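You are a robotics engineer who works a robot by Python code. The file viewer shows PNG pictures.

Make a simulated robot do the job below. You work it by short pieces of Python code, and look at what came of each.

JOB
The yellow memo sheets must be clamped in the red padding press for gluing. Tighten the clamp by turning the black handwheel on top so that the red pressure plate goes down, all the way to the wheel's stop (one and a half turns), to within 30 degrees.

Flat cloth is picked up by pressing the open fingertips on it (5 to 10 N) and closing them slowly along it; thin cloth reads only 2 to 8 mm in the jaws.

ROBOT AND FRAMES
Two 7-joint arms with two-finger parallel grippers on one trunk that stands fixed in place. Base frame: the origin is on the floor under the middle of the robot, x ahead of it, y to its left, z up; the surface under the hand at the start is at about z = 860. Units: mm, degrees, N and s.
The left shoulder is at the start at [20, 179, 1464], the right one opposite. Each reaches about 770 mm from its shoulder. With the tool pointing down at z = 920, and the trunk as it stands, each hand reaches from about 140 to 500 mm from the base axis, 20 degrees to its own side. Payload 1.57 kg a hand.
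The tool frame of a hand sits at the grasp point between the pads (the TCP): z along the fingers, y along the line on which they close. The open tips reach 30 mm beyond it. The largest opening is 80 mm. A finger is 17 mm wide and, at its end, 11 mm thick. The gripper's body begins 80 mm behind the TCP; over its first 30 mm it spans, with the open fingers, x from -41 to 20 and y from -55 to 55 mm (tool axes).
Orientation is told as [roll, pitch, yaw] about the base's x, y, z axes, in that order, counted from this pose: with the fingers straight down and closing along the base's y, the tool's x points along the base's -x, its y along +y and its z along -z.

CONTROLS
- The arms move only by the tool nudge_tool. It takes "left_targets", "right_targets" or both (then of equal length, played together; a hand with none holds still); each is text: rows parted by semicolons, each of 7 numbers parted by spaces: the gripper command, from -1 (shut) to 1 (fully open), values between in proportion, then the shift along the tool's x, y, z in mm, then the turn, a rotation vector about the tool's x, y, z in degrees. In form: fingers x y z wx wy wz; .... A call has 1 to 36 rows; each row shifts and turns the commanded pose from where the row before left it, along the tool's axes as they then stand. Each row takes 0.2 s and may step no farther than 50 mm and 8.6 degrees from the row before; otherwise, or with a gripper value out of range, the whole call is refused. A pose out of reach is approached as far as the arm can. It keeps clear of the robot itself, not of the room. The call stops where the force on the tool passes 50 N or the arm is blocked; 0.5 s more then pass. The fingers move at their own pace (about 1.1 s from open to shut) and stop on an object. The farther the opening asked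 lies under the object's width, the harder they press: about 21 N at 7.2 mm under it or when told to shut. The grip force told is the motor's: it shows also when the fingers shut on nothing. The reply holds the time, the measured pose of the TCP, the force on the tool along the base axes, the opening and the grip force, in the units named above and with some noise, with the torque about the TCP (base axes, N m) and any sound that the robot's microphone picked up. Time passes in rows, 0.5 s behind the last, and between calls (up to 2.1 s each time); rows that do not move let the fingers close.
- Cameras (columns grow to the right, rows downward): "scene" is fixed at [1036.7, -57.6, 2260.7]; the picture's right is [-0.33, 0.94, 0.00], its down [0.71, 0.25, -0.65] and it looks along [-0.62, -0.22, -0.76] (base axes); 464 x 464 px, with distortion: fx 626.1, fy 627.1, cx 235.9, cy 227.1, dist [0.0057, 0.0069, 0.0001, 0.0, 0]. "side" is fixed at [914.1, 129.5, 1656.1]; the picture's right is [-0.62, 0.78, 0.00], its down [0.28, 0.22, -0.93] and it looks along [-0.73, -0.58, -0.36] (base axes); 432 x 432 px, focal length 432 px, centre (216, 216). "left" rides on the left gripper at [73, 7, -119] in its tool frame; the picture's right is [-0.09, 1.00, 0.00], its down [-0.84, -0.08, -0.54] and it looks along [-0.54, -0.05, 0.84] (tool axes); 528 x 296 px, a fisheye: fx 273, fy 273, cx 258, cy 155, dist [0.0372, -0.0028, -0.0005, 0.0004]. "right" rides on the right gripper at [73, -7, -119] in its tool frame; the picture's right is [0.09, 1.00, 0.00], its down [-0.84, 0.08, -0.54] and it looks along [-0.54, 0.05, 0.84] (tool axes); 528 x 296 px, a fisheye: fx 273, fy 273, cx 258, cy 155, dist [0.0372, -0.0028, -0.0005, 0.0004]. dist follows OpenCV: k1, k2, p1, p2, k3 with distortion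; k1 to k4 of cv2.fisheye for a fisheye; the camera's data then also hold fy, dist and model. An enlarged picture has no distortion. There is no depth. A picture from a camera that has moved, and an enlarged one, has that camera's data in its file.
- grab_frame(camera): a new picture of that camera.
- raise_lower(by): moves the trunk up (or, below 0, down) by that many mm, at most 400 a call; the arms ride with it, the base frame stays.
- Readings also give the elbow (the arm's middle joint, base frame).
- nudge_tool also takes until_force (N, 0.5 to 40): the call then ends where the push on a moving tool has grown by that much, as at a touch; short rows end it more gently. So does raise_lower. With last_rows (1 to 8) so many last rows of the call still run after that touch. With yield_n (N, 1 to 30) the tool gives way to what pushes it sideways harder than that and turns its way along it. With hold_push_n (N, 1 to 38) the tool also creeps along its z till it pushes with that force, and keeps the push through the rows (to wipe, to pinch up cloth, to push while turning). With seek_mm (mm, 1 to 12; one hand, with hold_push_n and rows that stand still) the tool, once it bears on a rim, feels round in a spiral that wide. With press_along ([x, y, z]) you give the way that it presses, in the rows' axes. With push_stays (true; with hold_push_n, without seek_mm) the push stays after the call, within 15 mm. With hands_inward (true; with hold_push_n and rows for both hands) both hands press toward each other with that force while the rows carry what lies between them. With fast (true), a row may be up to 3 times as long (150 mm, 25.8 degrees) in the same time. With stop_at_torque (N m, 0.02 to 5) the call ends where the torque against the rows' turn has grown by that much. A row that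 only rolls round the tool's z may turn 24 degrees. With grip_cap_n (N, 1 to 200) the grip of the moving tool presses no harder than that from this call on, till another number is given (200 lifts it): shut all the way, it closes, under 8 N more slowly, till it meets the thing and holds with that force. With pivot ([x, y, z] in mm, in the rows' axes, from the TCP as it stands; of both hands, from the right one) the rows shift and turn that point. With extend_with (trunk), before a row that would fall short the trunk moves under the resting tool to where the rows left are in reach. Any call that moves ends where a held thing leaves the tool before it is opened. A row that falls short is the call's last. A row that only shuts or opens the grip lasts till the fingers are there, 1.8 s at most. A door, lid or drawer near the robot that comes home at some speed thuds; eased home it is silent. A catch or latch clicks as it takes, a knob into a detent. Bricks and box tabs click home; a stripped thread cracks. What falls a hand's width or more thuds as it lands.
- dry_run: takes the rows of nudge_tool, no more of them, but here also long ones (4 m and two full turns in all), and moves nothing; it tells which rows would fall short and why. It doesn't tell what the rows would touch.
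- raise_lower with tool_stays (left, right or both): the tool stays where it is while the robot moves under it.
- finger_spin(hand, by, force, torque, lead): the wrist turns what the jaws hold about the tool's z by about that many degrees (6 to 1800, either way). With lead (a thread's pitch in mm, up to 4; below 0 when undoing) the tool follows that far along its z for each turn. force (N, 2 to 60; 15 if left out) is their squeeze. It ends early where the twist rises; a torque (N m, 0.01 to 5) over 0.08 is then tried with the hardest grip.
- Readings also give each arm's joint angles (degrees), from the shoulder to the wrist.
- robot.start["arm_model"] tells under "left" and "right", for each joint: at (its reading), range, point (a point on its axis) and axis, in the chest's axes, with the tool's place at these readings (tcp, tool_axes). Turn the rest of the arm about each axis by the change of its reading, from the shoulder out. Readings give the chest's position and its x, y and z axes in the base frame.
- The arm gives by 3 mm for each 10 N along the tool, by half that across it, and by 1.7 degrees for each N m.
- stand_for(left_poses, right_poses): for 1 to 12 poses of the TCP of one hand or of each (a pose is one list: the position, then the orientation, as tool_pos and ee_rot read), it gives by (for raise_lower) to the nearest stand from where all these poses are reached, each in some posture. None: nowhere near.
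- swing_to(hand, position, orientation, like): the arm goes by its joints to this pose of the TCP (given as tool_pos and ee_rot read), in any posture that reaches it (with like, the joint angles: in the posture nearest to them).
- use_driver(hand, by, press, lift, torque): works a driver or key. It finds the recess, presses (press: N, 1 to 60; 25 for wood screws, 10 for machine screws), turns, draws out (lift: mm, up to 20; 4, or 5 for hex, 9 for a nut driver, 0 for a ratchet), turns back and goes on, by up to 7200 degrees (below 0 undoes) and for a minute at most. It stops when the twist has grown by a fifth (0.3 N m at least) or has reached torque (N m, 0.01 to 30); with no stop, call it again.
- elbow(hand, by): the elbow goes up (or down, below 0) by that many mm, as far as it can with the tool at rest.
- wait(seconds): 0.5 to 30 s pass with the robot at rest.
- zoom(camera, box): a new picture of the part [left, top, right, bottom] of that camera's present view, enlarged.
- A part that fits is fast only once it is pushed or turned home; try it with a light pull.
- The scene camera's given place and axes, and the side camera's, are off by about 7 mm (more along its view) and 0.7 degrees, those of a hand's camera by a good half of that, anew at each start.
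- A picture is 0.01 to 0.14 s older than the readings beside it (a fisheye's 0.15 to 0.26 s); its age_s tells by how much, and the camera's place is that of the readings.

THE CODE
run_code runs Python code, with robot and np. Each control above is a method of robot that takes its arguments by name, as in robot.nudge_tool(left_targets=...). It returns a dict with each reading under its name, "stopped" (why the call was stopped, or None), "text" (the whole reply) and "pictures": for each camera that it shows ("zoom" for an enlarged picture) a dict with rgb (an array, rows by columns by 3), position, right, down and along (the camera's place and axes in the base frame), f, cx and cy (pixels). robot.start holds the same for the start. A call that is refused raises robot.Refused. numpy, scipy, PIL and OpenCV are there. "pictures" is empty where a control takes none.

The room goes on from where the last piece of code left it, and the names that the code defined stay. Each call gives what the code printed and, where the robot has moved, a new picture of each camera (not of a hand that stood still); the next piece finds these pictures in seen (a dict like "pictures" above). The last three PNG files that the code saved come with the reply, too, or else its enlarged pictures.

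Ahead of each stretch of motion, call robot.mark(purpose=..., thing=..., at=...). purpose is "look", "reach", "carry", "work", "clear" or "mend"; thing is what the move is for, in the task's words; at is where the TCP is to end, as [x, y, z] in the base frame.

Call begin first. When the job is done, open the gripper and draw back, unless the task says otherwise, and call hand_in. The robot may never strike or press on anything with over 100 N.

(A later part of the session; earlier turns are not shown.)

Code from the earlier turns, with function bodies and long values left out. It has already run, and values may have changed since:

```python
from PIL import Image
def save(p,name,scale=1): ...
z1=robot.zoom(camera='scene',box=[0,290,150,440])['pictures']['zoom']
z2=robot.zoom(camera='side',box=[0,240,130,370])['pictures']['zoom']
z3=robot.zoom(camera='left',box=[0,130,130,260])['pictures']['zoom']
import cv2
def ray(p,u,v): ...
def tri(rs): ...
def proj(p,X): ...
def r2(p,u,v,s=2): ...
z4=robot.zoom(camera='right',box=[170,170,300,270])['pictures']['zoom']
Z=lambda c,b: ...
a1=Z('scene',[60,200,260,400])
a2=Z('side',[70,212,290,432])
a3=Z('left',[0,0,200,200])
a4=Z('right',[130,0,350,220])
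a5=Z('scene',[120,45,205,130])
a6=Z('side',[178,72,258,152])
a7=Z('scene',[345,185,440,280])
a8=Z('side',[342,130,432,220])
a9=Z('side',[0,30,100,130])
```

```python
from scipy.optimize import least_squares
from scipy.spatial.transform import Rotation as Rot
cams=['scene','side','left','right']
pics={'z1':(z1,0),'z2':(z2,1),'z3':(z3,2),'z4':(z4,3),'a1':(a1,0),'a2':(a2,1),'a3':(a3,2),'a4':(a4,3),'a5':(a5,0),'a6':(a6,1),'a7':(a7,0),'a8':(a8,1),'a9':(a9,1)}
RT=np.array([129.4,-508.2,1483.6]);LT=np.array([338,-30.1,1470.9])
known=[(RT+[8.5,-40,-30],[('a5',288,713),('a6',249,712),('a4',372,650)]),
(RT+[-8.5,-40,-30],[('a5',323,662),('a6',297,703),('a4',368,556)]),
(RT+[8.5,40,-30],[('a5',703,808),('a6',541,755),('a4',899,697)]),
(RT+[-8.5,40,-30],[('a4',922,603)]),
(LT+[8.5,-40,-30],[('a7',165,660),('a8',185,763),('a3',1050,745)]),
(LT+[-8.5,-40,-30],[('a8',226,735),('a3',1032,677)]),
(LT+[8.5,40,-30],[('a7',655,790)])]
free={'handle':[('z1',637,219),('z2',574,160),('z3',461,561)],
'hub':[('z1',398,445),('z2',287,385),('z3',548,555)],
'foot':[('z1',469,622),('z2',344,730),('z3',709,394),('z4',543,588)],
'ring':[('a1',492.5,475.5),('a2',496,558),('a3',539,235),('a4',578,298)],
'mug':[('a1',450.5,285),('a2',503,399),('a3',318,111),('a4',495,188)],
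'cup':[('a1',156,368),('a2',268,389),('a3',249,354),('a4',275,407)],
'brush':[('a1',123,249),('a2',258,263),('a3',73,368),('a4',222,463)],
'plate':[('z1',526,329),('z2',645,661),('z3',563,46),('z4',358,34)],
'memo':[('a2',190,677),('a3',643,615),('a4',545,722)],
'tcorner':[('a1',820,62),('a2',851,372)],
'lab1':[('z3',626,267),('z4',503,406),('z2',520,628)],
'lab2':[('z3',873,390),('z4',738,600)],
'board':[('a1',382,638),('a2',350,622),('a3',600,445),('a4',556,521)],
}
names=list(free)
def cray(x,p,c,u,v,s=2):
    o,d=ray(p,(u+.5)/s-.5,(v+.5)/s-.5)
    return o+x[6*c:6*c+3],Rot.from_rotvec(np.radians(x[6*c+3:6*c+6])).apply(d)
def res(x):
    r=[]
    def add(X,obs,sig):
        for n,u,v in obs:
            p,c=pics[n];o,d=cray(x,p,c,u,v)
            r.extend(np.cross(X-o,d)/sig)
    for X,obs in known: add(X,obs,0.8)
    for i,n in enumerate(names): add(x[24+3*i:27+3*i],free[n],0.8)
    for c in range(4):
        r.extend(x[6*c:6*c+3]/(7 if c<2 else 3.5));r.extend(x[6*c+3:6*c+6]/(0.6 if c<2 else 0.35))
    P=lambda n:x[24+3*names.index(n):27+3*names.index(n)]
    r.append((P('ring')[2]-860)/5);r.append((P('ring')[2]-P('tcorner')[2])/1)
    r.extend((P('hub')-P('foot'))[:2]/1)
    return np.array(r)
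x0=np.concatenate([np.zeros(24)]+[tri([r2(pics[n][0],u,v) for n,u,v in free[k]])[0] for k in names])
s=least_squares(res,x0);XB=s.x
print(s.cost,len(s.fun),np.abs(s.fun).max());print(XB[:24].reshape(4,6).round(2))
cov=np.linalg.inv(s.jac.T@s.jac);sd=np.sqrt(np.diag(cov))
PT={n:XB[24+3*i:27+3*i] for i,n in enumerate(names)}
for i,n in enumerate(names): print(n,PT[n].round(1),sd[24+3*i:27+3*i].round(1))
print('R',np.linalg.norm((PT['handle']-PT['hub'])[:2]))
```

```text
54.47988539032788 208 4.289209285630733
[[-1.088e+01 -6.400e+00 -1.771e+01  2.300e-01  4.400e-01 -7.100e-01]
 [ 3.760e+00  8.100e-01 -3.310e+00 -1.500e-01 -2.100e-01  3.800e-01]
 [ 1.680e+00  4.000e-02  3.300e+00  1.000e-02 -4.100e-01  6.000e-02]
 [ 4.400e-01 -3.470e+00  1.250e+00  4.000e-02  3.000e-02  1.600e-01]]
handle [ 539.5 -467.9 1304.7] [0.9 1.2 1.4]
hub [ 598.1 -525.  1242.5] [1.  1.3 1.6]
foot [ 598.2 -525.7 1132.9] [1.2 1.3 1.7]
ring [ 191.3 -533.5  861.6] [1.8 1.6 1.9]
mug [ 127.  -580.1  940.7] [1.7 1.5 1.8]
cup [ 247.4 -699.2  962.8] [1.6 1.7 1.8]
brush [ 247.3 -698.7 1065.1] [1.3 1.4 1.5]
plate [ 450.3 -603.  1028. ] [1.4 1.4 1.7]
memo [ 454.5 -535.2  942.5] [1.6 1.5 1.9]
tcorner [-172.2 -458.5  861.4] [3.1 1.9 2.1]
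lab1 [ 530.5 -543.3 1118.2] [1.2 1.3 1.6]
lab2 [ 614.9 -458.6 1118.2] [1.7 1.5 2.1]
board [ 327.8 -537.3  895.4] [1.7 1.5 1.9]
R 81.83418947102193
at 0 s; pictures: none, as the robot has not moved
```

```python
def cr(n,u,v):
    p,c=pics[n];return cray(XB,p,c,u,v)
def atz(r,z): o,d=r;return o+d*(z-o[2])/d[2]
C=PT['hub'][:2].copy()
# shelf: plane through scene camera and edge line; cut by side rays
o,d1=cr('z1',112,10);_,d2=cr('z1',410,925);n=np.cross(d1,d2)
for uv in [(545,297),(553,365),(0,378),(0,492)]:
    o2,d=cr('a9',*uv);X=o2+d*((o-o2)@n)/(d@n);print('shelf',X.round(0))
o,d=cr('z2',574,160);print('handle dia',86/2/z2['f']*((PT['handle']-o)@z2['along'])*np.cos(np.arctan((287-z2['cx'])/z2['f'])))
print('top edge',atz(cr('z1',600,222),1303),atz(cr('z1',675,216),1303))
def cproj(n,X):
    p,c=pics[n] if isinstance(n,str) else n
    d=Rot.from_rotvec(np.radians(XB[6*c+3:6*c+6])).inv().apply(np.array(X)-p['position']-XB[6*c:6*c+3])
    return proj(p,p['position']+d)
for n in ['z2','z3']:
    im=cv2.resize(np.asarray(pics[n][0]['rgb']).astype(np.uint8),None,fx=2,fy=2,interpolation=cv2.INTER_CUBIC)
    for a in np.radians(np.arange(0,360,5)):
        u=cproj(n,[C[0]+92*np.cos(a),C[1]+92*np.sin(a),1231])*2+.5;cv2.circle(im,tuple(int(k) for k in u),2,(0,255,0),-1)
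    for z in range(1240,1310,10):
        u=cproj(n,[*PT['handle'][:2],z])*2+.5;cv2.circle(im,tuple(int(k) for k in u),2,(0,255,255),-1)
    Image.fromarray(im).save('o_'+n+'.png')
AM=robot.start['arm_model']['right']
R0=np.diag([-1.,1,-1])
def rpy2R(r): return Rot.from_euler('xyz',r,degrees=True).as_matrix()@R0
def R2rpy(R): return Rot.from_matrix(R@R0).as_euler('xyz',degrees=True)
def fk(q):
    R=np.eye(3);t=np.zeros(3);pts=[]
    for i in range(7):
        p=np.array(AM['point'][i]);a=np.array(AM['axis'][i]);a=a/np.linalg.norm(a)
        pts.append(R@p+t)
        Ri=Rot.from_rotvec(a*np.radians(q[i]-AM['at'][i])).as_matrix()
        t=t+R@(p-Ri@p);R=R@Ri
    return R@np.array(AM['tcp'])+t,R@np.array(AM['tool_axes']).T,np.array(pts)
rng=np.array(AM['range'])
def ik(P,R,q0,cz,w=0.02):
    def f(q):
        p,Rq,_=fk(q)
        return np.concatenate([p+[0,0,cz]-P,Rot.from_matrix(Rq@R.T).as_rotvec()*300,w*(q-q0)])
    s=least_squares(f,np.clip(q0,rng[:,0]+1,rng[:,1]-1),bounds=(rng[:,0],rng[:,1]))
    return s.x,np.linalg.norm(s.fun[:6])
for e in [2,10,20,30,40,50]:
    q=np.array(AM['at']);q[3]=e;pts=fk(q)[2];print(e,np.linalg.norm(pts[5]-pts[1]).round(1))
psi=np.degrees(np.arctan2(C[1]+179.2,C[0]-20));print(psi,np.hypot(C[1]+179.2,C[0]-20))
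for t in [5,10,15,20,25]:
  for back in [0,10]:
    poses=[[C[0]+82*np.cos(a)-back*np.cos(np.radians(psi)),C[1]+82*np.sin(a)-back*np.sin(np.radians(psi)),1282,0,90-t,180+psi] for a in np.radians(psi+np.arange(0,360,30))]
    r=robot.stand_for(right_poses=[[float(v) for v in p] for p in poses]);print(t,back,r['text'])
```

```text
shelf [ 288. -858. 1619.]
shelf [ 285. -862. 1601.]
shelf [ 590. -554. 1619.]
shelf [ 596. -550. 1601.]
handle dia 21.493580324797694
top edge [ 542.66908132 -478.30069078 1303.        ] [ 533.99794569 -459.17772424 1303.        ]
2 560.9
10 562.8
20 561.4
30 555.6
40 545.7
50 531.6
-30.886959132325952 673.6329838880096
5 0 by: None
5 10 by: None
10 0 by: None
10 10 by: None
15 0 by: None
15 10 by: None
20 0 by: None
20 10 by: None
25 0 by: None
25 10 by: None
at 0 s; pictures: scene, side, o_z2.png, o_z3.png
```

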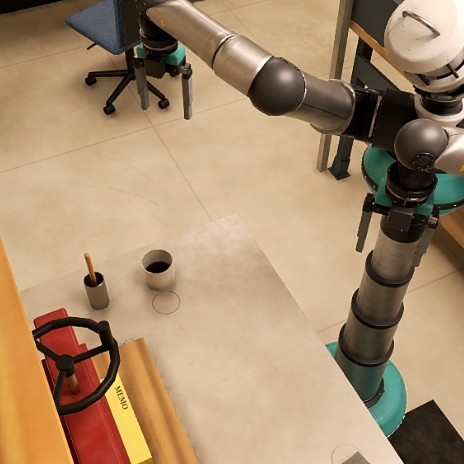

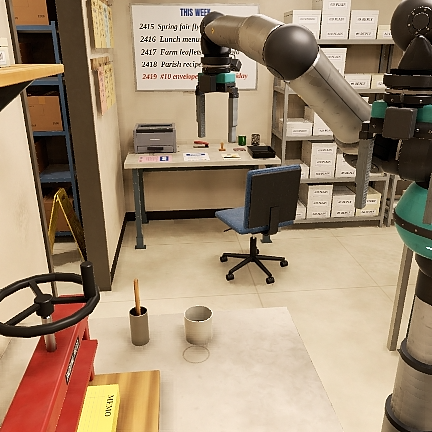

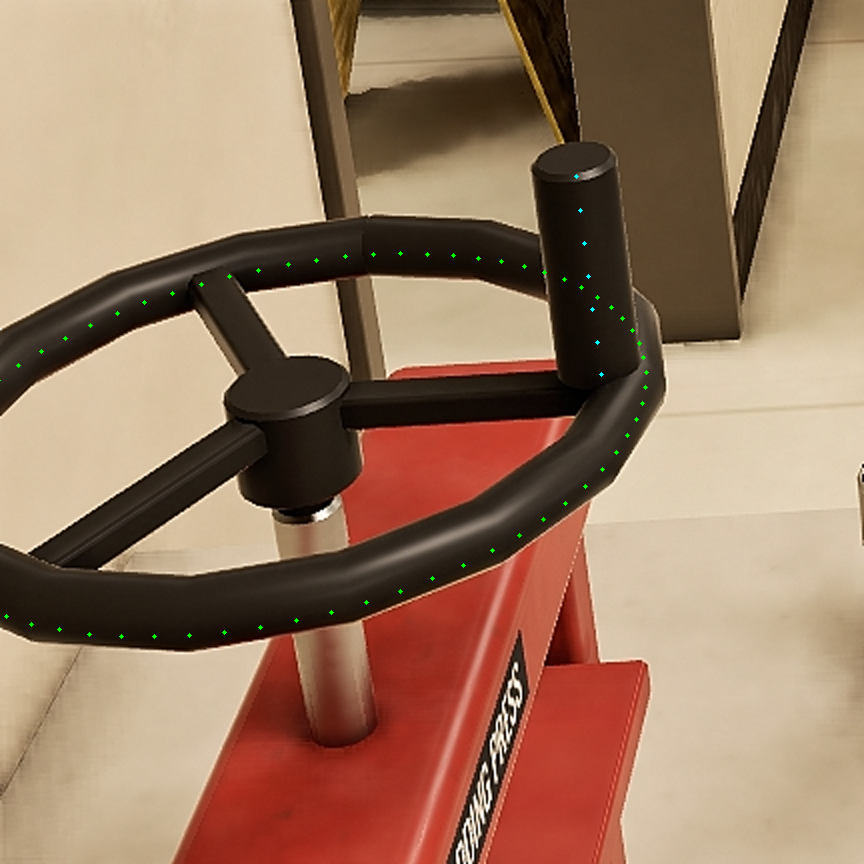

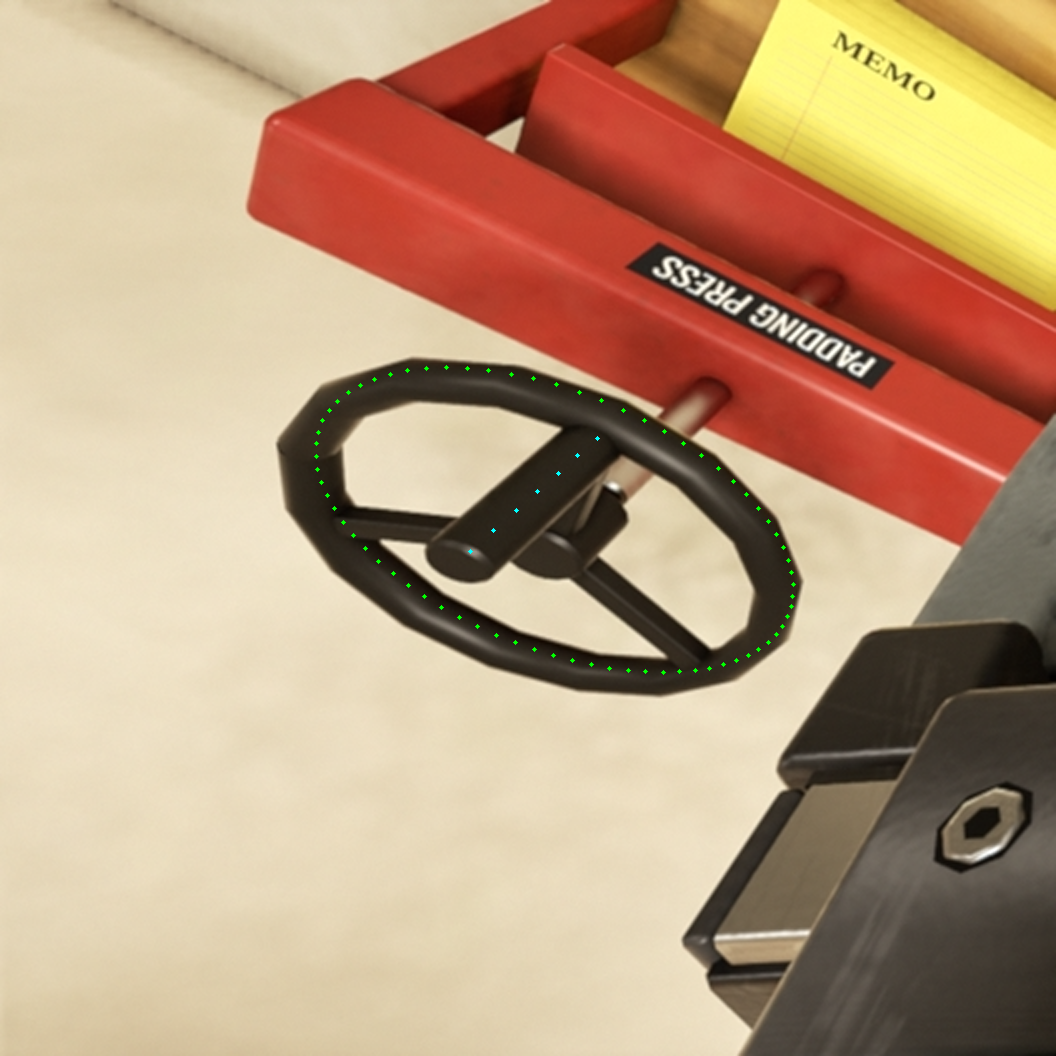

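```python
import time
SH=np.array([20,-179.2]);u0=np.array([np.cos(np.radians(psi)),np.sin(np.radians(psi))])
for t in [0,15]:
  for d in [600,700,720,735,745,755]:
    t0=time.time()
    P=SH+d*u0
    r=robot.stand_for(right_poses=[[float(P[0]),float(P[1]),1282,0,90-t,float(180+psi)]])
    r2_=robot.stand_for(right_poses=[[float(P[0]),float(P[1]),1282,0,-(90-t),float(psi)]])
    print(t,d,r['text'],'| cam below',r2_['text'],round(time.time()-t0,1))
rs=np.random.RandomState(0)
for d in [592,750]:
  P=np.array([*(SH+d*u0),1282]);R=rpy2R([0,75,180+psi])
  for k in range(10):
    q,e=ik(P,R,rs.uniform(rng[:,0],rng[:,1]),1340)
    print(d,q.round(0),round(e,1),fk(q)[2][3].round(0))
```

```text
0 600 by: 0.0 | cam below by: 0.0 0.2
0 700 by: -200.0 | cam below by: -200.0 0.2
0 720 by: -200.0 | cam below by: -200.0 0.2
0 735 by: -200.0 | cam below by: -200.0 0.2
0 745 by: None | cam below by: None 0.2
0 755 by: None | cam below by: None 0.2
15 600 by: 0.0 | cam below by: 0.0 0.2
15 700 by: -100.0 | cam below by: -100.0 0.2
15 720 by: -100.0 | cam below by: -100.0 0.2
15 735 by: -100.0 | cam below by: -100.0 0.2
15 745 by: None | cam below by: None 0.2
15 755 by: None | cam below by: None 0.2
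592 [  38.   73.  -28.  104. -164.   60.   64.] 0.2 [ 101. -453.  -64.]
592 [ 170.  121. -147.   96.   65.  -31.  172.] 152.2 [  19. -437. -139.]
592 [ 75. -17.  74. 104. 164.  60. -63.] 0.6 [ 299. -122.  -67.]
592 [ 62. -11.  59. 104. -13. -64. 133.] 0.0 [ 284. -146. -122.]
592 [  58.   78.  -54.  104.   17.  -58. -107.] 0.0 [  97. -460.  -29.]
592 [  43.   75.  -35.  104.   16.  -59. -113.] 0.0 [  99. -456.  -51.]
592 [  32.   29.   17.  104.    4.  -69. -168.] 0.0 [ 174. -328. -199.]
592 [  28.   62.   -9.  104.   14.  -63. -130.] 0.0 [ 112. -433. -112.]
592 [  46.   76.  -40.  104. -163.   59.   69.] 0.0 [  99. -457.  -45.]
592 [  28.   45.    6.  104.    9.  -67. -149.] 0.0 [ 139. -388. -167.]
750 [108.  22. 147.  39. -41.  -9.  65.] 0.3 [ 279. -302.   58.]
750 [ 108.   43. -147.   39.   47.  -14.  -89.] 0.2 [ 241. -365.   46.]
750 [  75.   45.  -46.   39.   24.  -31. -146.] 0.0 [ 236. -372.  -39.]
750 [  91.   29.  147.    2. -155.  -14. -172.] 16.1 [ 266. -336.  -21.]
750 [ 91.  12.  93.  39. 142.  24. -57.] 0.0 [ 298. -269.    1.]
750 [ 70.  25.  23.  39.  -6. -35. 172.] 0.1 [ 272. -312.  -66.]
750 [144.  26. 147.  91. 164.  32. 172.] 184.7 [ 188. -322.  192.]
750 [  89.   49.  -88.   39.   37.  -25. -125.] 0.1 [ 231. -382.   -4.]
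750 [  68.   33.   -1.   39.    6.  -35. -172.] 0.0 [ 256. -338.  -66.]
750 [-66. 147.   0.  43.  22.  -9. -35.] 5.6 [ 254. -340.   73.]
at 0 s; pictures: scene, side
```

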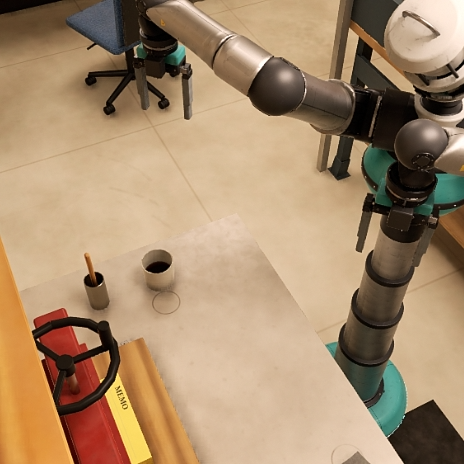

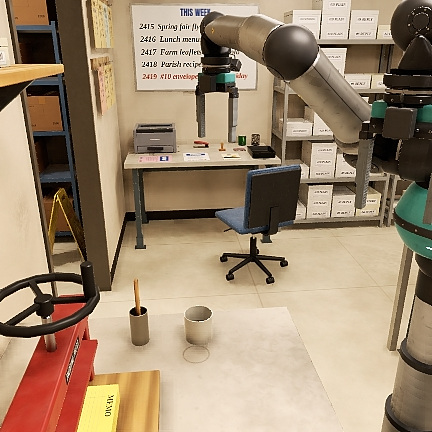

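```python
H=PT['handle'].copy();A0=np.degrees(np.arctan2(H[1]-C[1],H[0]-C[0]));RAD=81.8
print('A0',A0)
Rg=rpy2R([0,75,180+psi])
def tcp_at(a,z=1280,back=8,R=Rg,c=None,rad=None):
    c=C if c is None else c; rad=RAD if rad is None else rad
    return np.array([c[0]+rad*np.cos(np.radians(a)),c[1]+rad*np.sin(np.radians(a)),z])-back*R[:,2]
def rows_for(P0,Rs0,poses,g):
    out=[];P,R=np.array(P0,float),Rs0
    for i,(Pn,Rn) in enumerate(poses):
        d=R.T@(Pn-P);w=Rot.from_matrix(R.T@Rn).as_rotvec(degrees=True)
        gi=g[i] if hasattr(g,'__len__') else g
        out.append(' '.join('%.3f'%v for v in [gi,*d,*w]));P,R=Pn,Rn
    return '; '.join(out)
# posture families at near and far
for name,a in [('start',A0),('left',psi+90),('far',psi),('right',psi-90)]:
    for q3 in [70,85,100,115,130]:
        q,e=ik(tcp_at(a),Rg,np.array([90,0,q3,80,230-q3,50,-50.]),1340,w=np.array([.001,.001,1,.001,.001,.001,.001]))
        print(name,q.round(0),round(e,1),fk(q)[2][3].round(0))
Ps=np.array(robot.start['right_tool_pos']);Rs=rpy2R(robot.start['right_ee_rot'])
up=np.array([0,0,124.])
from scipy.spatial.transform import Slerp
sl=Slerp([0,1],Rot.from_matrix([Rs,Rg]))
Pe=tcp_at(A0)+up
poses=[(Ps+(Pe-Ps)*s,sl(s).as_matrix()) for s in np.linspace(0,1,7)[1:]]
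poses+=[(tcp_at(A0-k)+up,Rg) for k in range(20,561,20)]
r=robot.dry_run(right_targets=rows_for(Ps,Rs,poses,1));print(r['text'])
```

```text
A0 135.76835155582881
start [ 72. -19.  70. 106. 163.  59. -59.] 0.0 [ 293. -109.  -78.]
start [ 85. -22.  85. 106. 162.  55. -74.] 0.0 [300. -97. -22.]
start [ 98. -21. 100. 106. 162.  51. -89.] 0.0 [299. -99.  35.]
start [ 111.  -18.  115.  106.  164.   47. -106.] 0.3 [ 291. -116.   91.]
start [ 121.  -12.  126.  105.  164.   44. -120.] 6.3 [ 277. -142.  134.]
left [ 77. -14.  70.  78. 153.  40. -47.] 0.0 [ 303. -133.  -57.]
left [ 86. -16.  85.  78. 153.  35. -62.] 0.0 [ 307. -124.  -16.]
left [ 96. -16. 100.  78. 155.  31. -78.] 0.0 [ 307. -126.   25.]
left [105. -13. 115.  78. 160.  27. -98.] 0.0 [ 302. -138.   66.]
left [ 112.   -9.  126.   78.  164.   24. -113.] 4.1 [ 296. -156.   95.]
far [ 82.  13.  70.  41. 152.  30. -42.] 0.0 [ 297. -269.  -30.]
far [ 88.  11.  85.  41. 146.  27. -53.] 0.0 [ 300. -265.   -9.]
far [ 93.  12. 100.  41. 141.  23. -65.] 0.0 [ 299. -266.   12.]
far [ 99.  13. 115.  41. 137.  19. -78.] 0.0 [ 296. -272.   32.]
far [104.  17. 130.  41. 136.  15. -93.] 0.0 [ 289. -283.   49.]
right [ 80.   4.  77.  78. 164.  55. -64.] 6.7 [ 305. -230.  -42.]
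right [ 85.   4.  85.  78. 163.  54. -73.] 0.0 [ 308. -226.  -21.]
right [ 97.   4. 100.  78. 158.  49. -89.] 0.0 [ 307. -228.   32.]
right [ 109.    8.  115.   78.  154.   44. -105.] 0.0 [ 293. -245.   83.]
right [ 121.   15.  130.   78.  152.   38. -125.] 0.0 [ 267. -275.  124.]
right hand would fall short: row 3, 4, 5, 6, 7, 8, 9 (row 3: the arm would meet the robot's body; short by 32.0 mm and 12.0 degrees; another posture of the arm reaches the last pose; with extend_with the robot looks for a place from which the rows are in reach)
at 0 s; pictures: scene, side
```

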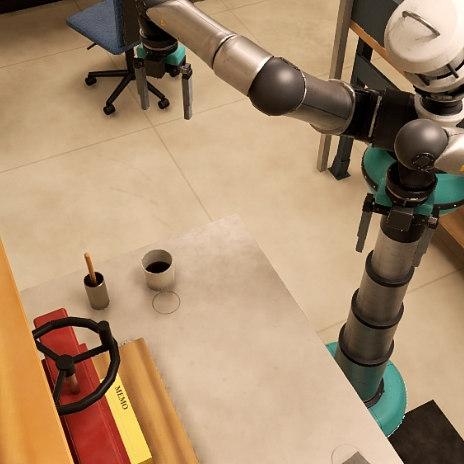

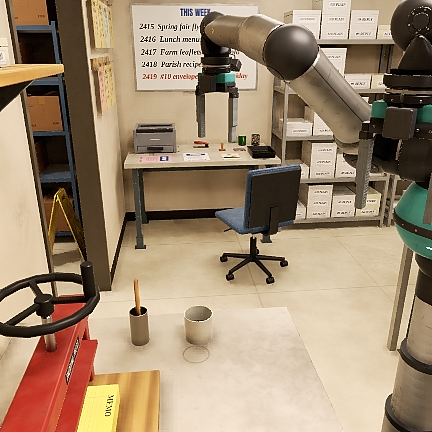

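```python
CZ=1364
Ppre=np.array([500,-445,1385.])
def seg_dist(p,a,b):
    t=np.clip((p-a)@(b-a)/((b-a)@(b-a)),0,1);return np.linalg.norm(p-a-t*(b-a))
q0=np.array(AM['at'])
for q3 in [0,-20,-40,-60,-90,-120]:
  for seed in ([30-q3*.6,75,q3,110,16,-60,-115],[30-q3*.6,75,q3,110,-160,60,65]):
    q,e=ik(Ppre,Rg,np.array(seed,float),CZ,w=np.array([.001,.001,1,.001,.001,.001,.001]))
    path=np.array([fk(q0+(q-q0)*s)[0]+[0,0,CZ] for s in np.linspace(0,1,21)])
    print(q.round(0),round(e,1),'elbow',fk(q)[2][3].round(0),'dev',round(max(seg_dist(p,path[0],path[-1]) for p in path)),'zmin',path[:,2].min().round(0),'zmax',path[:,2].max().round(0))
q=np.array([35,70,-22,105,15,-61,-122.])
for k in range(0,361,30):
    q,e=ik(tcp_at(A0-k),Rg,q,CZ);print(k,q.round(0),round(e,1),fk(q)[2][3].round(0))
```

```text
[  39.   51.   -0.  114.   14.  -84. -146.] 0.0 elbow [ 158. -404. -126.] dev 405 zmin 1383.0 zmax 1788.0
[  39.   54.   -2.  114. -164.   83.   37.] 1.4 elbow [ 150. -413. -118.] dev 376 zmin 1383.0 zmax 1668.0
[  45.   70.  -20.  114.   23.  -77. -127.] 0.0 elbow [ 118. -449.  -59.] dev 456 zmin 1383.0 zmax 1830.0
[  45.   69.  -20.  114. -157.   77.   53.] 0.0 elbow [ 118. -449.  -59.] dev 399 zmin 1383.0 zmax 1675.0
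[  60.   77.  -40.  114.   26.  -74. -118.] 0.0 elbow [ 104. -459.  -24.] dev 500 zmin 1383.0 zmax 1857.0
[  60.   77.  -40.  114. -154.   74.   62.] 0.0 elbow [ 104. -459.  -24.] dev 429 zmin 1383.0 zmax 1685.0
[  77.   80.  -60.  114.   27.  -71. -114.] 0.0 elbow [  97. -461.   -4.] dev 540 zmin 1383.0 zmax 1875.0
[  77.   80.  -60.  114. -153.   71.   66.] 0.0 elbow [  97. -461.   -4.] dev 458 zmin 1383.0 zmax 1690.0
[ 104.   81.  -90.  114.   29.  -69. -109.] 0.0 elbow [  91. -462.   18.] dev 594 zmin 1383.0 zmax 1887.0
[ 104.   81.  -90.  114. -151.   69.   71.] 0.0 elbow [  91. -462.   18.] dev 497 zmin 1383.0 zmax 1691.0
[ 131.   80. -120.  114.   30.  -67. -104.] 0.0 elbow [  87. -461.   39.] dev 639 zmin 1383.0 zmax 1883.0
[ 131.   80. -120.  114. -150.   67.   76.] 0.0 elbow [  87. -461.   39.] dev 530 zmin 1383.0 zmax 1684.0
0 [  32.   66.  -23.  105.   10.  -62. -117.] 0.0 [ 110. -442.  -93.]
30 [  41.   57.  -28.   99.    6.  -64. -122.] 0.0 [ 150. -416. -111.]
60 [  49.   50.  -31.   86.    4.  -60. -126.] 0.0 [ 187. -392. -113.]
90 [  56.   45.  -33.   71.    4.  -52. -130.] 0.0 [ 215. -372. -101.]
120 [  63.   42.  -34.   55.    7.  -42. -136.] 0.0 [ 234. -361.  -83.]
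150 [  68.   42.  -35.   42.   13.  -33. -144.] 0.0 [ 240. -361.  -65.]
180 [  67.   46.  -35.   42.   21.  -30. -150.] 0.0 [ 226. -378.  -62.]
210 [  60.   55.  -33.   53.   26.  -32. -148.] 0.0 [ 188. -408.  -71.]
240 [  48.   65.  -30.   69.   25.  -36. -138.] 0.0 [ 138. -437.  -74.]
270 [  35.   74.  -26.   85.   22.  -40. -124.] 0.0 [  93. -456.  -59.]
300 [  28.   81.  -25.   97.   17.  -46. -110.] 0.0 [  70. -465.  -40.]
330 [  29.   78.  -26.  105.   14.  -54. -109.] 0.0 [  77. -462.  -51.]
360 [  36.   69.  -29.  105.   11.  -62. -114.] 0.0 [ 108. -446.  -80.]
at 0 s; pictures: none, as the robot has not moved
```

```python
def Rt(tilt,yaw): return rpy2R([0,90-tilt,180+yaw])
def dry(poses,P0=None,R0_=None,left=None):
    kw={'right_targets':rows_for(Ps if P0 is None else P0,Rs if R0_ is None else R0_,poses,1)}
    if left is not None: kw['left_targets']=left
    try: return robot.dry_run(**kw)['text']
    except robot.Refused as e: return 'REFUSED '+str(e)
def approach(Pe,Re,n,mode):
    sl=Slerp([0,1],Rot.from_matrix([Rs,Re]));out=[]
    for s in np.linspace(0,1,n+1)[1:]:
        R=sl(s).as_matrix()
        W=(Ps-mode*Rs[:,2])*(1-s)+(Pe-mode*Re[:,2])*s
        out.append((W+mode*R[:,2],R))
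    return out
for upz in [100,160]:
  up=np.array([0,0,upz])
  for yaw in [psi,psi+15,psi+30]:
    for mode in [0,210]:
        Re=Rt(15,yaw)
        poses=approach(tcp_at(A0,R=Re)+up+[0,0,60],Re,8,mode)+[(tcp_at(A0,R=Re)+up,Re)]
        for k in np.linspace(0,550,26)[1:]:
            R=Rt(15,psi+(yaw-psi)*(1-np.cos(np.radians(A0-k-psi)))/2)
            poses.append((tcp_at(A0-k,R=R)+up,R))
        print(upz,round(yaw),mode,dry(poses))
```

```text
100 -31 0 right hand would fall short: row 4, 5, 6, 7, 8, 9, 10, 11, 12, 13, 14, 15, 16, 17, 18, 19, 20, 21, 22, 23, 24, 25, 26, 27, 28, 29, 30, 31, 32, 33, 34 (row 4: the arm would meet the robot's body; short by 42.0 mm and 16.0 degrees; another posture of the arm reaches the last pose; with extend_with the robot looks for a place from which the rows are in reach)
100 -31 210 every row is in reach
100 -16 0 right hand would fall short: row 4, 5, 6, 7, 8, 9, 10, 11, 12, 13, 14, 15, 16, 17, 18, 19, 20, 21, 22, 23, 24, 25, 26, 27, 28, 29, 30, 31, 32, 33, 34 (row 4: the arm would meet the other arm; short by 51.0 mm and 21.0 degrees; another posture of the arm reaches the last pose; with extend_with the robot looks for a place from which the rows are in reach)
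100 -16 210 every row is in reach
100 -1 0 right hand would fall short: row 4, 5, 6, 7, 8, 9, 10, 11, 12, 13, 14, 15, 16, 17 (row 4: the arm would meet the robot's body; short by 20.0 mm and 8.0 degrees; another posture of the arm reaches the last pose; with extend_with the robot looks for a place from which the rows are in reach)
100 -1 210 every row is in reach
160 -31 0 right hand would fall short: row 4, 5, 6, 7, 8, 9, 10, 11, 12, 13, 14, 15, 16, 17, 24 (row 4: the arm would meet the other arm; short by 49.0 mm and 19.0 degrees; another posture of the arm reaches the last pose; with extend_with the robot looks for a place from which the rows are in reach)
160 -31 210 every row is in reach
160 -16 0 right hand would fall short: row 4, 5, 6, 7, 8, 9, 10, 11, 12, 13, 14, 15, 16, 17, 18, 19, 20, 21, 22, 23, 24, 25, 26, 27, 28, 29, 30, 31, 32, 33, 34 (row 4: the arm would meet the other arm; short by 41.0 mm and 17.0 degrees; another posture of the arm reaches the last pose; with extend_with the robot looks for a place from which the rows are in reach)
160 -16 210 every row is in reach
160 -1 0 right hand would fall short: row 4, 5, 6, 7, 8, 9, 10, 11, 12, 13, 14, 15, 16, 17 (row 4: the arm would meet the robot's body; short by 15.0 mm and 7.0 degrees; another posture of the arm reaches the last pose; with extend_with the robot looks for a place from which the rows are in reach)
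160 -1 210 every row is in reach
at 0 s; pictures: scene, side
```

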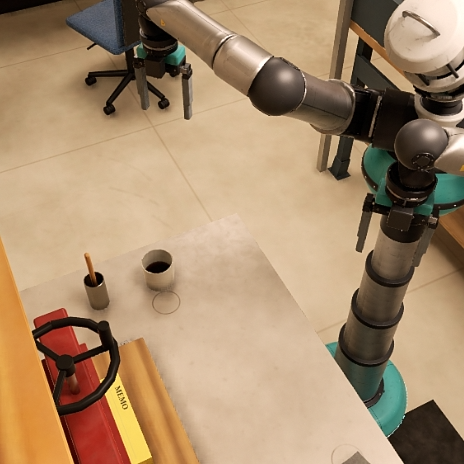

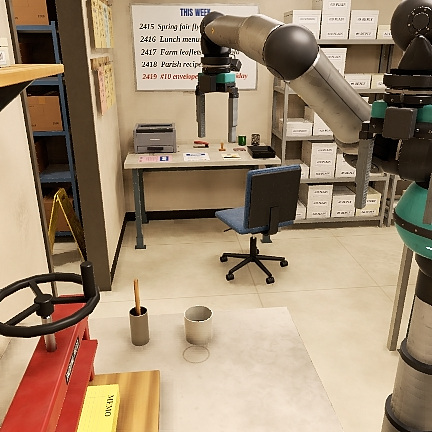

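```python
upz=130;up=np.array([0,0,upz])
Pe=tcp_at(A0)+up+[0,0,65]
for P,R in approach(Pe,Rg,12,210):
    tips=[P-up+30*R[:,2]+sg*51*R[:,1] for sg in (-1,1)]
    print((P-up).round(0),R[:,2].round(2),tips[0].round(0),tips[1].round(0),'shelf edge gap',round(min((1146-(t[0]-t[1]))/2**.5 for t in tips)))
for back in [8,0,-5,-10]:
    poses=approach(Pe,Rg,8,210)+[(tcp_at(A0,back=back)+up,Rg)]+[(tcp_at(A0-k,back=back)+up,Rg) for k in np.linspace(0,550,27)[1:]]
    print(back,dry(poses))
print(dry(approach(Pe,Rg,26,210)+[(tcp_at(A0)+up,Rg)]))
for sg in (1,-1):
    poses=approach(Pe,Rg,8,210)+[(tcp_at(A0)+up,Rg)]+[(tcp_at(A0)+up,Rg@Rot.from_euler('z',sg*k,degrees=True).as_matrix()) for k in range(10,260,10)]
    print(sg,dry(poses))
```

```text
[ 143. -525. 1342.] [-0.03 -0.14 -0.99] [ 151. -578. 1319.] [ 133. -479. 1306.] shelf edge gap 294
[ 162. -541. 1335.] [-0.03 -0.27 -0.96] [ 179. -595. 1319.] [ 143. -503. 1293.] shelf edge gap 262
[ 187. -556. 1331.] [-0.   -0.4  -0.91] [ 213. -608. 1321.] [ 160. -528. 1286.] shelf edge gap 230
[ 216. -568. 1331.] [ 0.05 -0.52 -0.85] [ 251. -616. 1327.] [ 184. -552. 1284.] shelf edge gap 197
[ 250. -576. 1333.] [ 0.12 -0.62 -0.78] [ 293. -617. 1333.] [ 215. -572. 1286.] shelf edge gap 167
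[ 288. -579. 1337.] [ 0.21 -0.69 -0.69] [ 337. -611. 1341.] [ 251. -587. 1291.] shelf edge gap 140
[ 328. -575. 1341.] [ 0.31 -0.73 -0.61] [ 383. -598. 1347.] [ 292. -597. 1299.] shelf edge gap 117
[ 370. -565. 1346.] [ 0.42 -0.74 -0.52] [ 428. -577. 1352.] [ 338. -598. 1309.] shelf edge gap 99
[ 413. -549. 1350.] [ 0.53 -0.72 -0.44] [ 472. -550. 1355.] [ 386. -592. 1319.] shelf edge gap 88
[ 455. -526. 1352.] [ 0.64 -0.67 -0.36] [ 514. -516. 1354.] [ 436. -577. 1328.] shelf edge gap 82
[ 496. -498. 1351.] [ 0.74 -0.6  -0.3 ] [ 551. -478. 1349.] [ 484. -554. 1335.] shelf edge gap 76
[ 533. -464. 1347.] [ 0.83 -0.5  -0.26] [ 584. -435. 1339.] [ 532. -523. 1339.] shelf edge gap 65
8 every row is in reach
0 every row is in reach
-5 every row is in reach
-10 right hand would fall short: row 16 (row 16: joint 3 at its end (1 is at the shoulder); short by 6.0 mm and 0.0 degrees; another posture of the arm reaches the last pose; with extend_with the robot looks for a place from which the rows are in reach)
every row is in reach
1 right hand would fall short: row 25, 26, 27, 28, 29, 30, 31, 32, 33, 34 (row 25: joint 3, 7 at its end (1 is at the shoulder); short by 1.0 mm and 9.0 degrees; another posture of the arm reaches the last pose; with extend_with the robot looks for a place from which the rows are in reach)
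-1 right hand would fall short: row 34 (row 34: the arm would meet the other arm; short by 0.0 mm and 12.0 degrees; another posture of the arm reaches the last pose; with extend_with the robot looks for a place from which the rows are in reach)
at 0 s; pictures: scene, side
```

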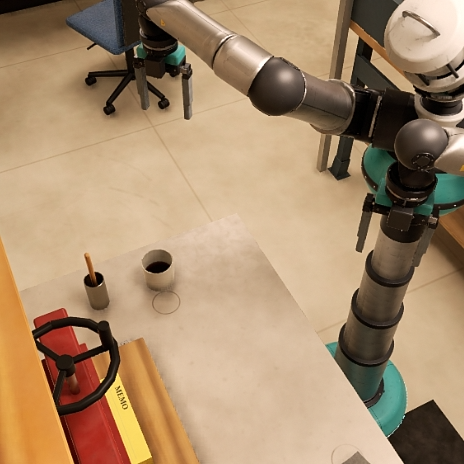

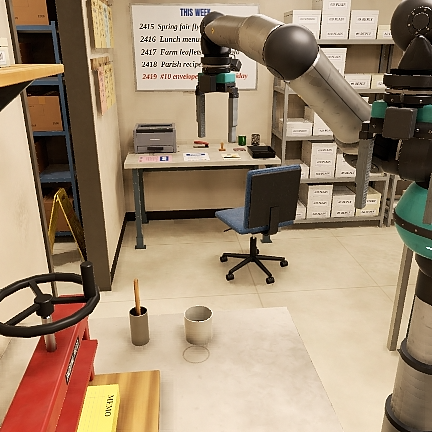

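```python
Ppre=tcp_at(A0)+np.array([0,0,65.])
def show(r):
    print({k:r[k] for k in ['time','stopped','right_tool_pos','right_ee_rot','right_wrist_force','right_ft_torque','right_gripper_width','right_gripper_force','right_joint angles','right_elbow','chest position'] if k in r})
def approach2(P0,Ra,Pe,Re,n,mode=210):
    sl=Slerp([0,1],Rot.from_matrix([Ra,Re]));out=[]
    v=np.minimum(np.minimum(np.arange(1,n+1),np.arange(n,0,-1)),4).astype(float)
    for s in np.clip(np.cumsum(v)/v.sum(),0,1):
        R=sl(s).as_matrix()
        W=(P0-mode*Ra[:,2])*(1-s)+(Pe-mode*Re[:,2])*s
        out.append((W+mode*R[:,2],R))
    return out
pre=dry(approach2(Ps,Rs,Ppre+[0,0,130],Rg,26));print(pre)
assert pre.startswith('every')
robot.mark(purpose='reach',thing='handle of the black handwheel',at=[float(v) for v in tcp_at(A0).round(0)])
r=robot.raise_lower(by=-130);show(r)
P0=np.array(r['right_tool_pos']);Ra=rpy2R(r['right_ee_rot'])
rows=rows_for(P0,Ra,approach2(P0,Ra,Ppre,Rg,26),[1]*14+[0.4]*12)
t=robot.dry_run(right_targets=rows)['text'];print(t)
if t.startswith('every'):
    r=robot.nudge_tool(right_targets=rows);print(r['text'])
```

```text
every row is in reach
{'time': 2.1, 'stopped': None, 'right_tool_pos': [129.4, -508.4, 1355.2], 'right_ee_rot': [0.1, 0.0, 0.0], 'right_wrist_force': [0.0, -0.1, 0.2], 'right_ft_torque': [-0.01, 0.02, 0.0], 'right_gripper_width': 79.6, 'right_gripper_force': 0.1, 'right_joint angles': [128.4, 11.5, 68.1, 96.4, 51.1, 96.2, 62.4], 'right_elbow': [230.3, -266.4, 1517.9], 'chest position': [0.2, 0.5, 1334.5]}
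every row is in reach
time: 10.2
left_tool_pos: [338.1, -30.7, 1341.0]
left_ee_rot: [0.0, 0.0, 0.1]
left_wrist_force: [0.6, 0.4, 0.5]
left_ft_torque: [0.01, -0.01, -0.02]
left_gripper_width: 80.2
left_gripper_force: 0.0
left_joint angles: [124.5, 14.2, -90.2, 89.5, 123.5, -98.0, 77.8]
left_elbow: [259.7, 221.2, 1498.8]
right_tool_pos: [533.5, -464.9, 1344.9]
right_ee_rot: [0.9, 75.0, 150.0]
right_wrist_force: [0.2, -0.4, 0.2]
right_ft_torque: [-0.01, 0.0, 0.04]
right_gripper_width: 56.4
right_gripper_force: 0.0
right_joint angles: [129.9, -13.0, 124.6, 103.9, -25.6, -37.8, 64.3]
right_elbow: [252.4, -136.4, 1507.8]
right joints allow a turn about the tool's z of: [150.0, -30.0]
trunk travel left (down, up): [-388.0, 182.0]
chest position: [0.5, 0.0, 1332.8]
chest axes: [[1.0, 0.0, 0.0001], [0.0, 1.0, 0.0001], [-0.0001, -0.0001, 1.0]]
at 10 s; pictures: scene, right, left, side
```

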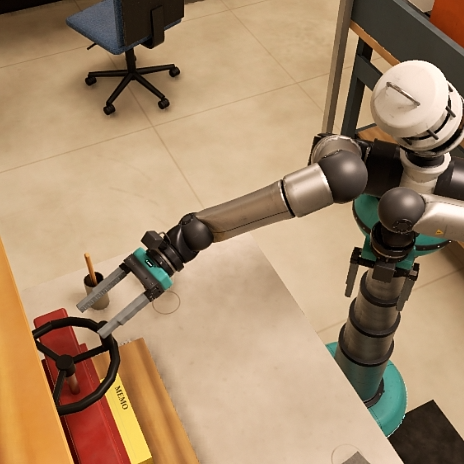

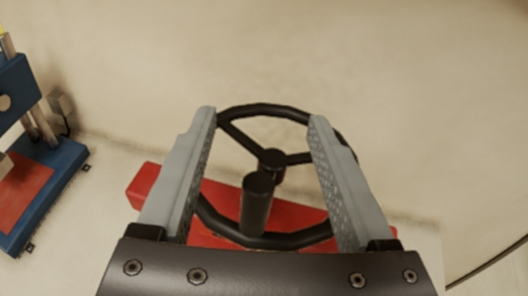

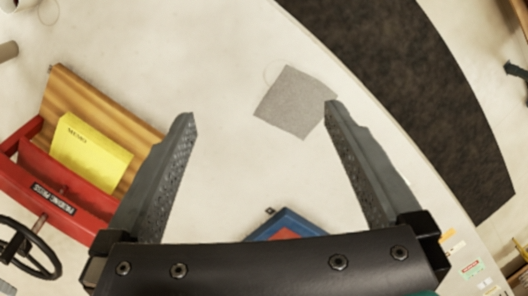

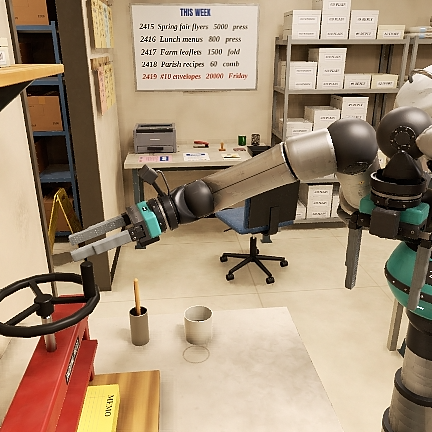

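```python
rpre=r
b1=Z('right',[180,90,350,260]);b2=Z('side',[25,215,135,325]);b3=Z('scene',[45,280,145,380])
save(b1,'b1.png',2);save(b2,'b2.png',2);save(b3,'b3.png',2)
Pm=np.array(r['right_tool_pos']);Rm=rpy2R(r['right_ee_rot'])
for nm,X in [('handle',PT['handle']),('hub',PT['hub'])]+[('tip%+d%+d'%(sx,sy),Pm+Rm@[8.5*sx,28.2*sy,30]) for sx in (1,-1) for sy in (1,-1)]:
    print(nm,(proj(b1,X)*2+.5).round(0),(cproj((b2,1),X)*2+.5).round(0),(cproj((b3,0),X)*2+.5).round(0))
```

```text
handle [459. 575.] [482. 386.] [538. 421.]
hub [553. 420.] [141. 654.] [181. 761.]
tip+1+1 [775. 171.] [337. 184.] [305. 273.]
tip+1-1 [228. 124.] [349. 289.] [471. 476.]
tip-1+1 [745. 314.] [366. 248.] [342. 309.]
tip-1-1 [228. 272.] [381. 356.] [506. 510.]
at 10 s; pictures: b1.png, b2.png, b3.png
```

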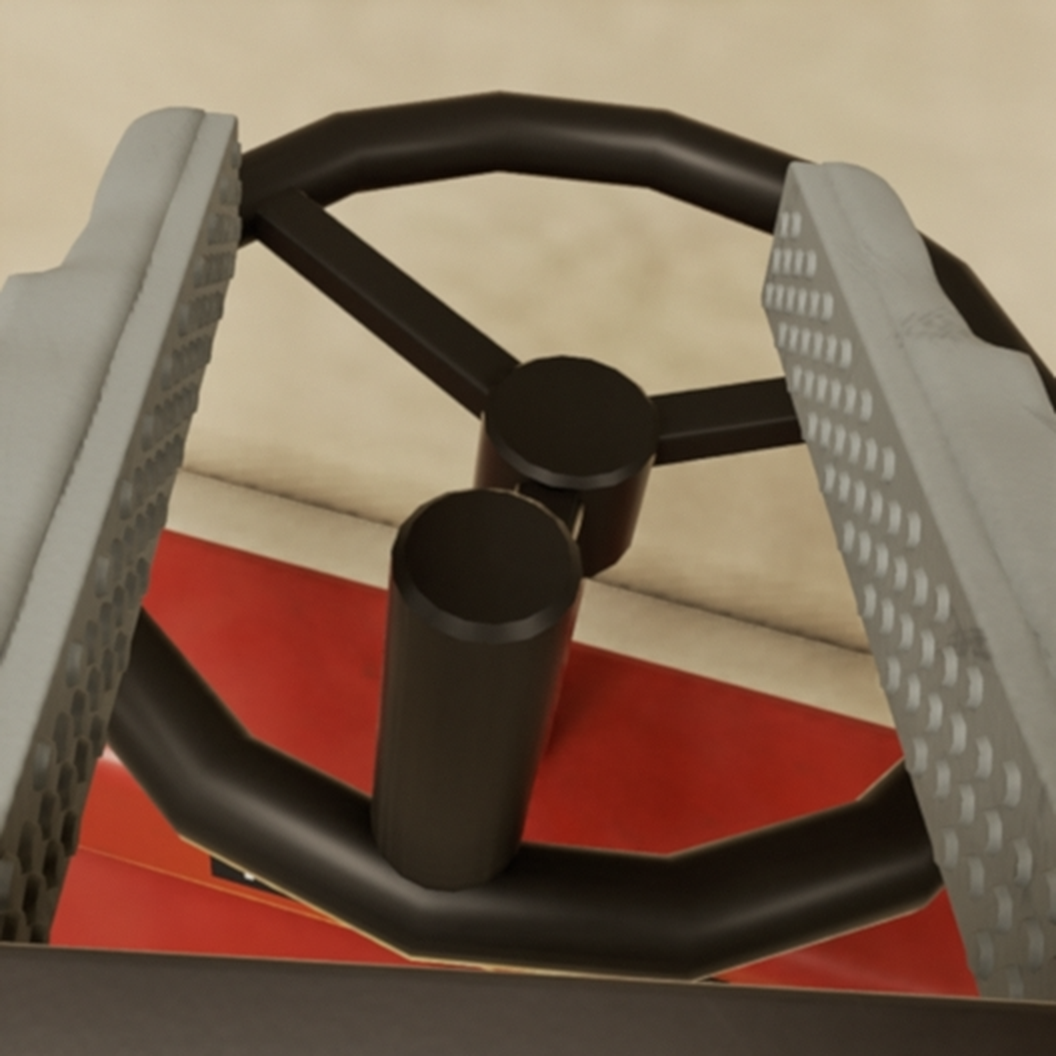

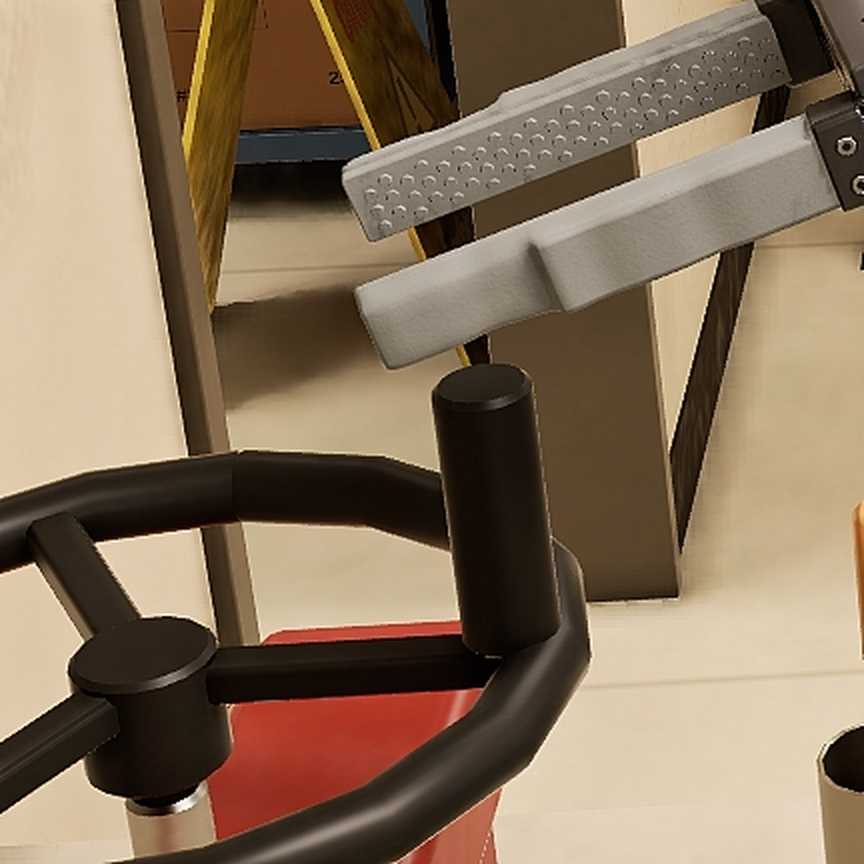

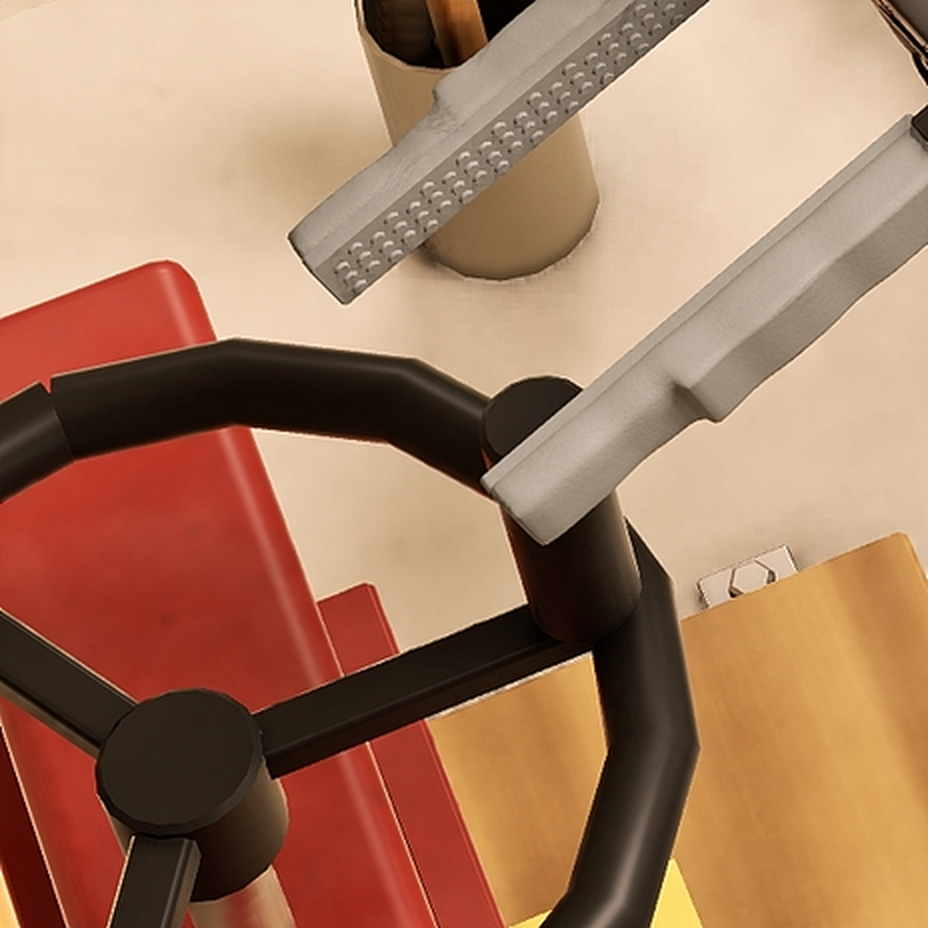

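```python
pics.update({'b1':(b1,4),'b2':(b2,1),'b3':(b3,0)})
Trel=Rm@Rs.T
def cray(x,p,c,u,v,s=2):
    o,d=ray(p,(u+.5)/s-.5,(v+.5)/s-.5)
    if c==4: return o+Trel@x[18:21],Rot.from_rotvec(Trel@np.radians(x[21:24])).apply(d)
    return o+x[6*c:6*c+3],Rot.from_rotvec(np.radians(x[6*c+3:6*c+6])).apply(d)
tip=lambda sx,sy:Pm+Rm@[8.2*sx,28.6*sy,29.5]
new=[(tip(1,1),[('b1',791,163),('b2',342,180),('b3',312,269)]),(tip(-1,1),[('b1',763,302),('b2',370,242),('b3',347,304)]),
(tip(1,-1),[('b1',236,116),('b2',354,289),('b3',482,479)])]
known=known[:7]+new+new
free['handle']=free['handle'][:3]+[('b1',486,554),('b2',482,383)]
free['hub']=free['hub'][:3]+[('b1',569,415),('b2',142,649),('b3',179,760)]
s=least_squares(res,XB);XB=s.x
print(s.cost,len(s.fun),np.abs(s.fun).max())
PT={n:XB[24+3*i:27+3*i] for i,n in enumerate(names)}
for n in ['handle','hub','foot','plate','memo']: print(n,PT[n].round(1))
C=PT['hub'][:2].copy();H=PT['handle'].copy();A0=np.degrees(np.arctan2(H[1]-C[1],H[0]-C[0]));RAD=np.linalg.norm(H[:2]-C)
print(C,A0,RAD)
Pc,Rc=Ppre.copy(),Rg.copy()
print(dry([(tcp_at(A0,z=1278,back=6),Rg)]+[(tcp_at(A0-k,z=1278,back=6),Rg) for k in np.linspace(0,560,36)[1:]],Pc,Rc))
```

```text
65.28340874884772 277 4.272194751683855
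handle [ 539.7 -468.8 1304.4]
hub [ 598.1 -525.9 1242. ]
foot [ 598.4 -526.4 1132.1]
plate [ 450.2 -603.3 1027. ]
memo [ 454.5 -535.5  941.4]
[ 598.14796489 -525.94336726] 135.66510133436648 81.72609711671247
every row is in reach
at 10 s; pictures: scene, side
```

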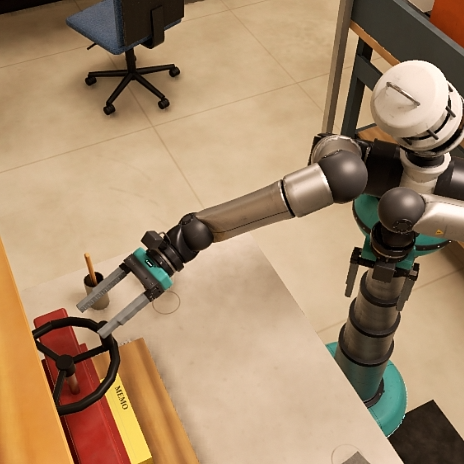

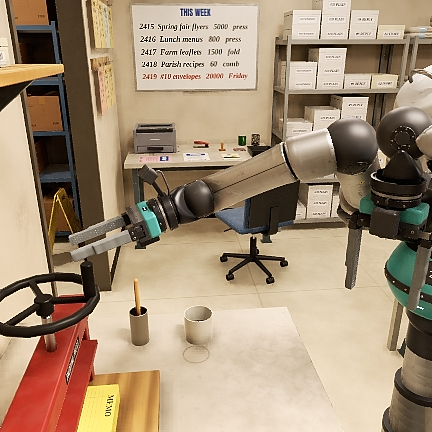

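```python
GZ,BK=1279,6
Pg=tcp_at(A0,z=GZ,back=BK)
robot.mark(purpose='reach',thing='handle of the black handwheel',at=[float(v) for v in Pg.round(0)])
poses=[(Pc+(Pg-Pc)*s,Rg) for s in [0.12,0.35,0.62,0.86,1,1,1]]
r=robot.nudge_tool(right_targets=rows_for(Pc,Rc,poses,[0.4,0.4,0.3,0.2,0.1,0.1,-1]));show(r)
Pc=Pg.copy();print(Pg)
c1=Z('right',[180,70,350,240]);c2=Z('side',[0,230,200,430])
save(c1,'c1.png',1.5);save(c2,'c2.png',2)
```

```text
{'time': 12.3, 'stopped': None, 'right_tool_pos': [535.6, -466.4, 1278.9], 'right_ee_rot': [0.5, 75.1, 149.7], 'right_wrist_force': [1.4, 0.3, -0.4], 'right_ft_torque': [0.01, -0.02, 0.01], 'right_gripper_width': 21.0, 'right_gripper_force': 21.0, 'right_joint angles': [119.2, -12.5, 124.5, 104.7, -14.0, -44.6, 60.5], 'right_elbow': [279.3, -141.4, 1459.4], 'chest position': [0.7, 0.2, 1332.8]}
[ 534.71832875 -465.85387128 1280.55291427]
at 12 s; pictures: scene, right, side, c1.png, c2.png
```

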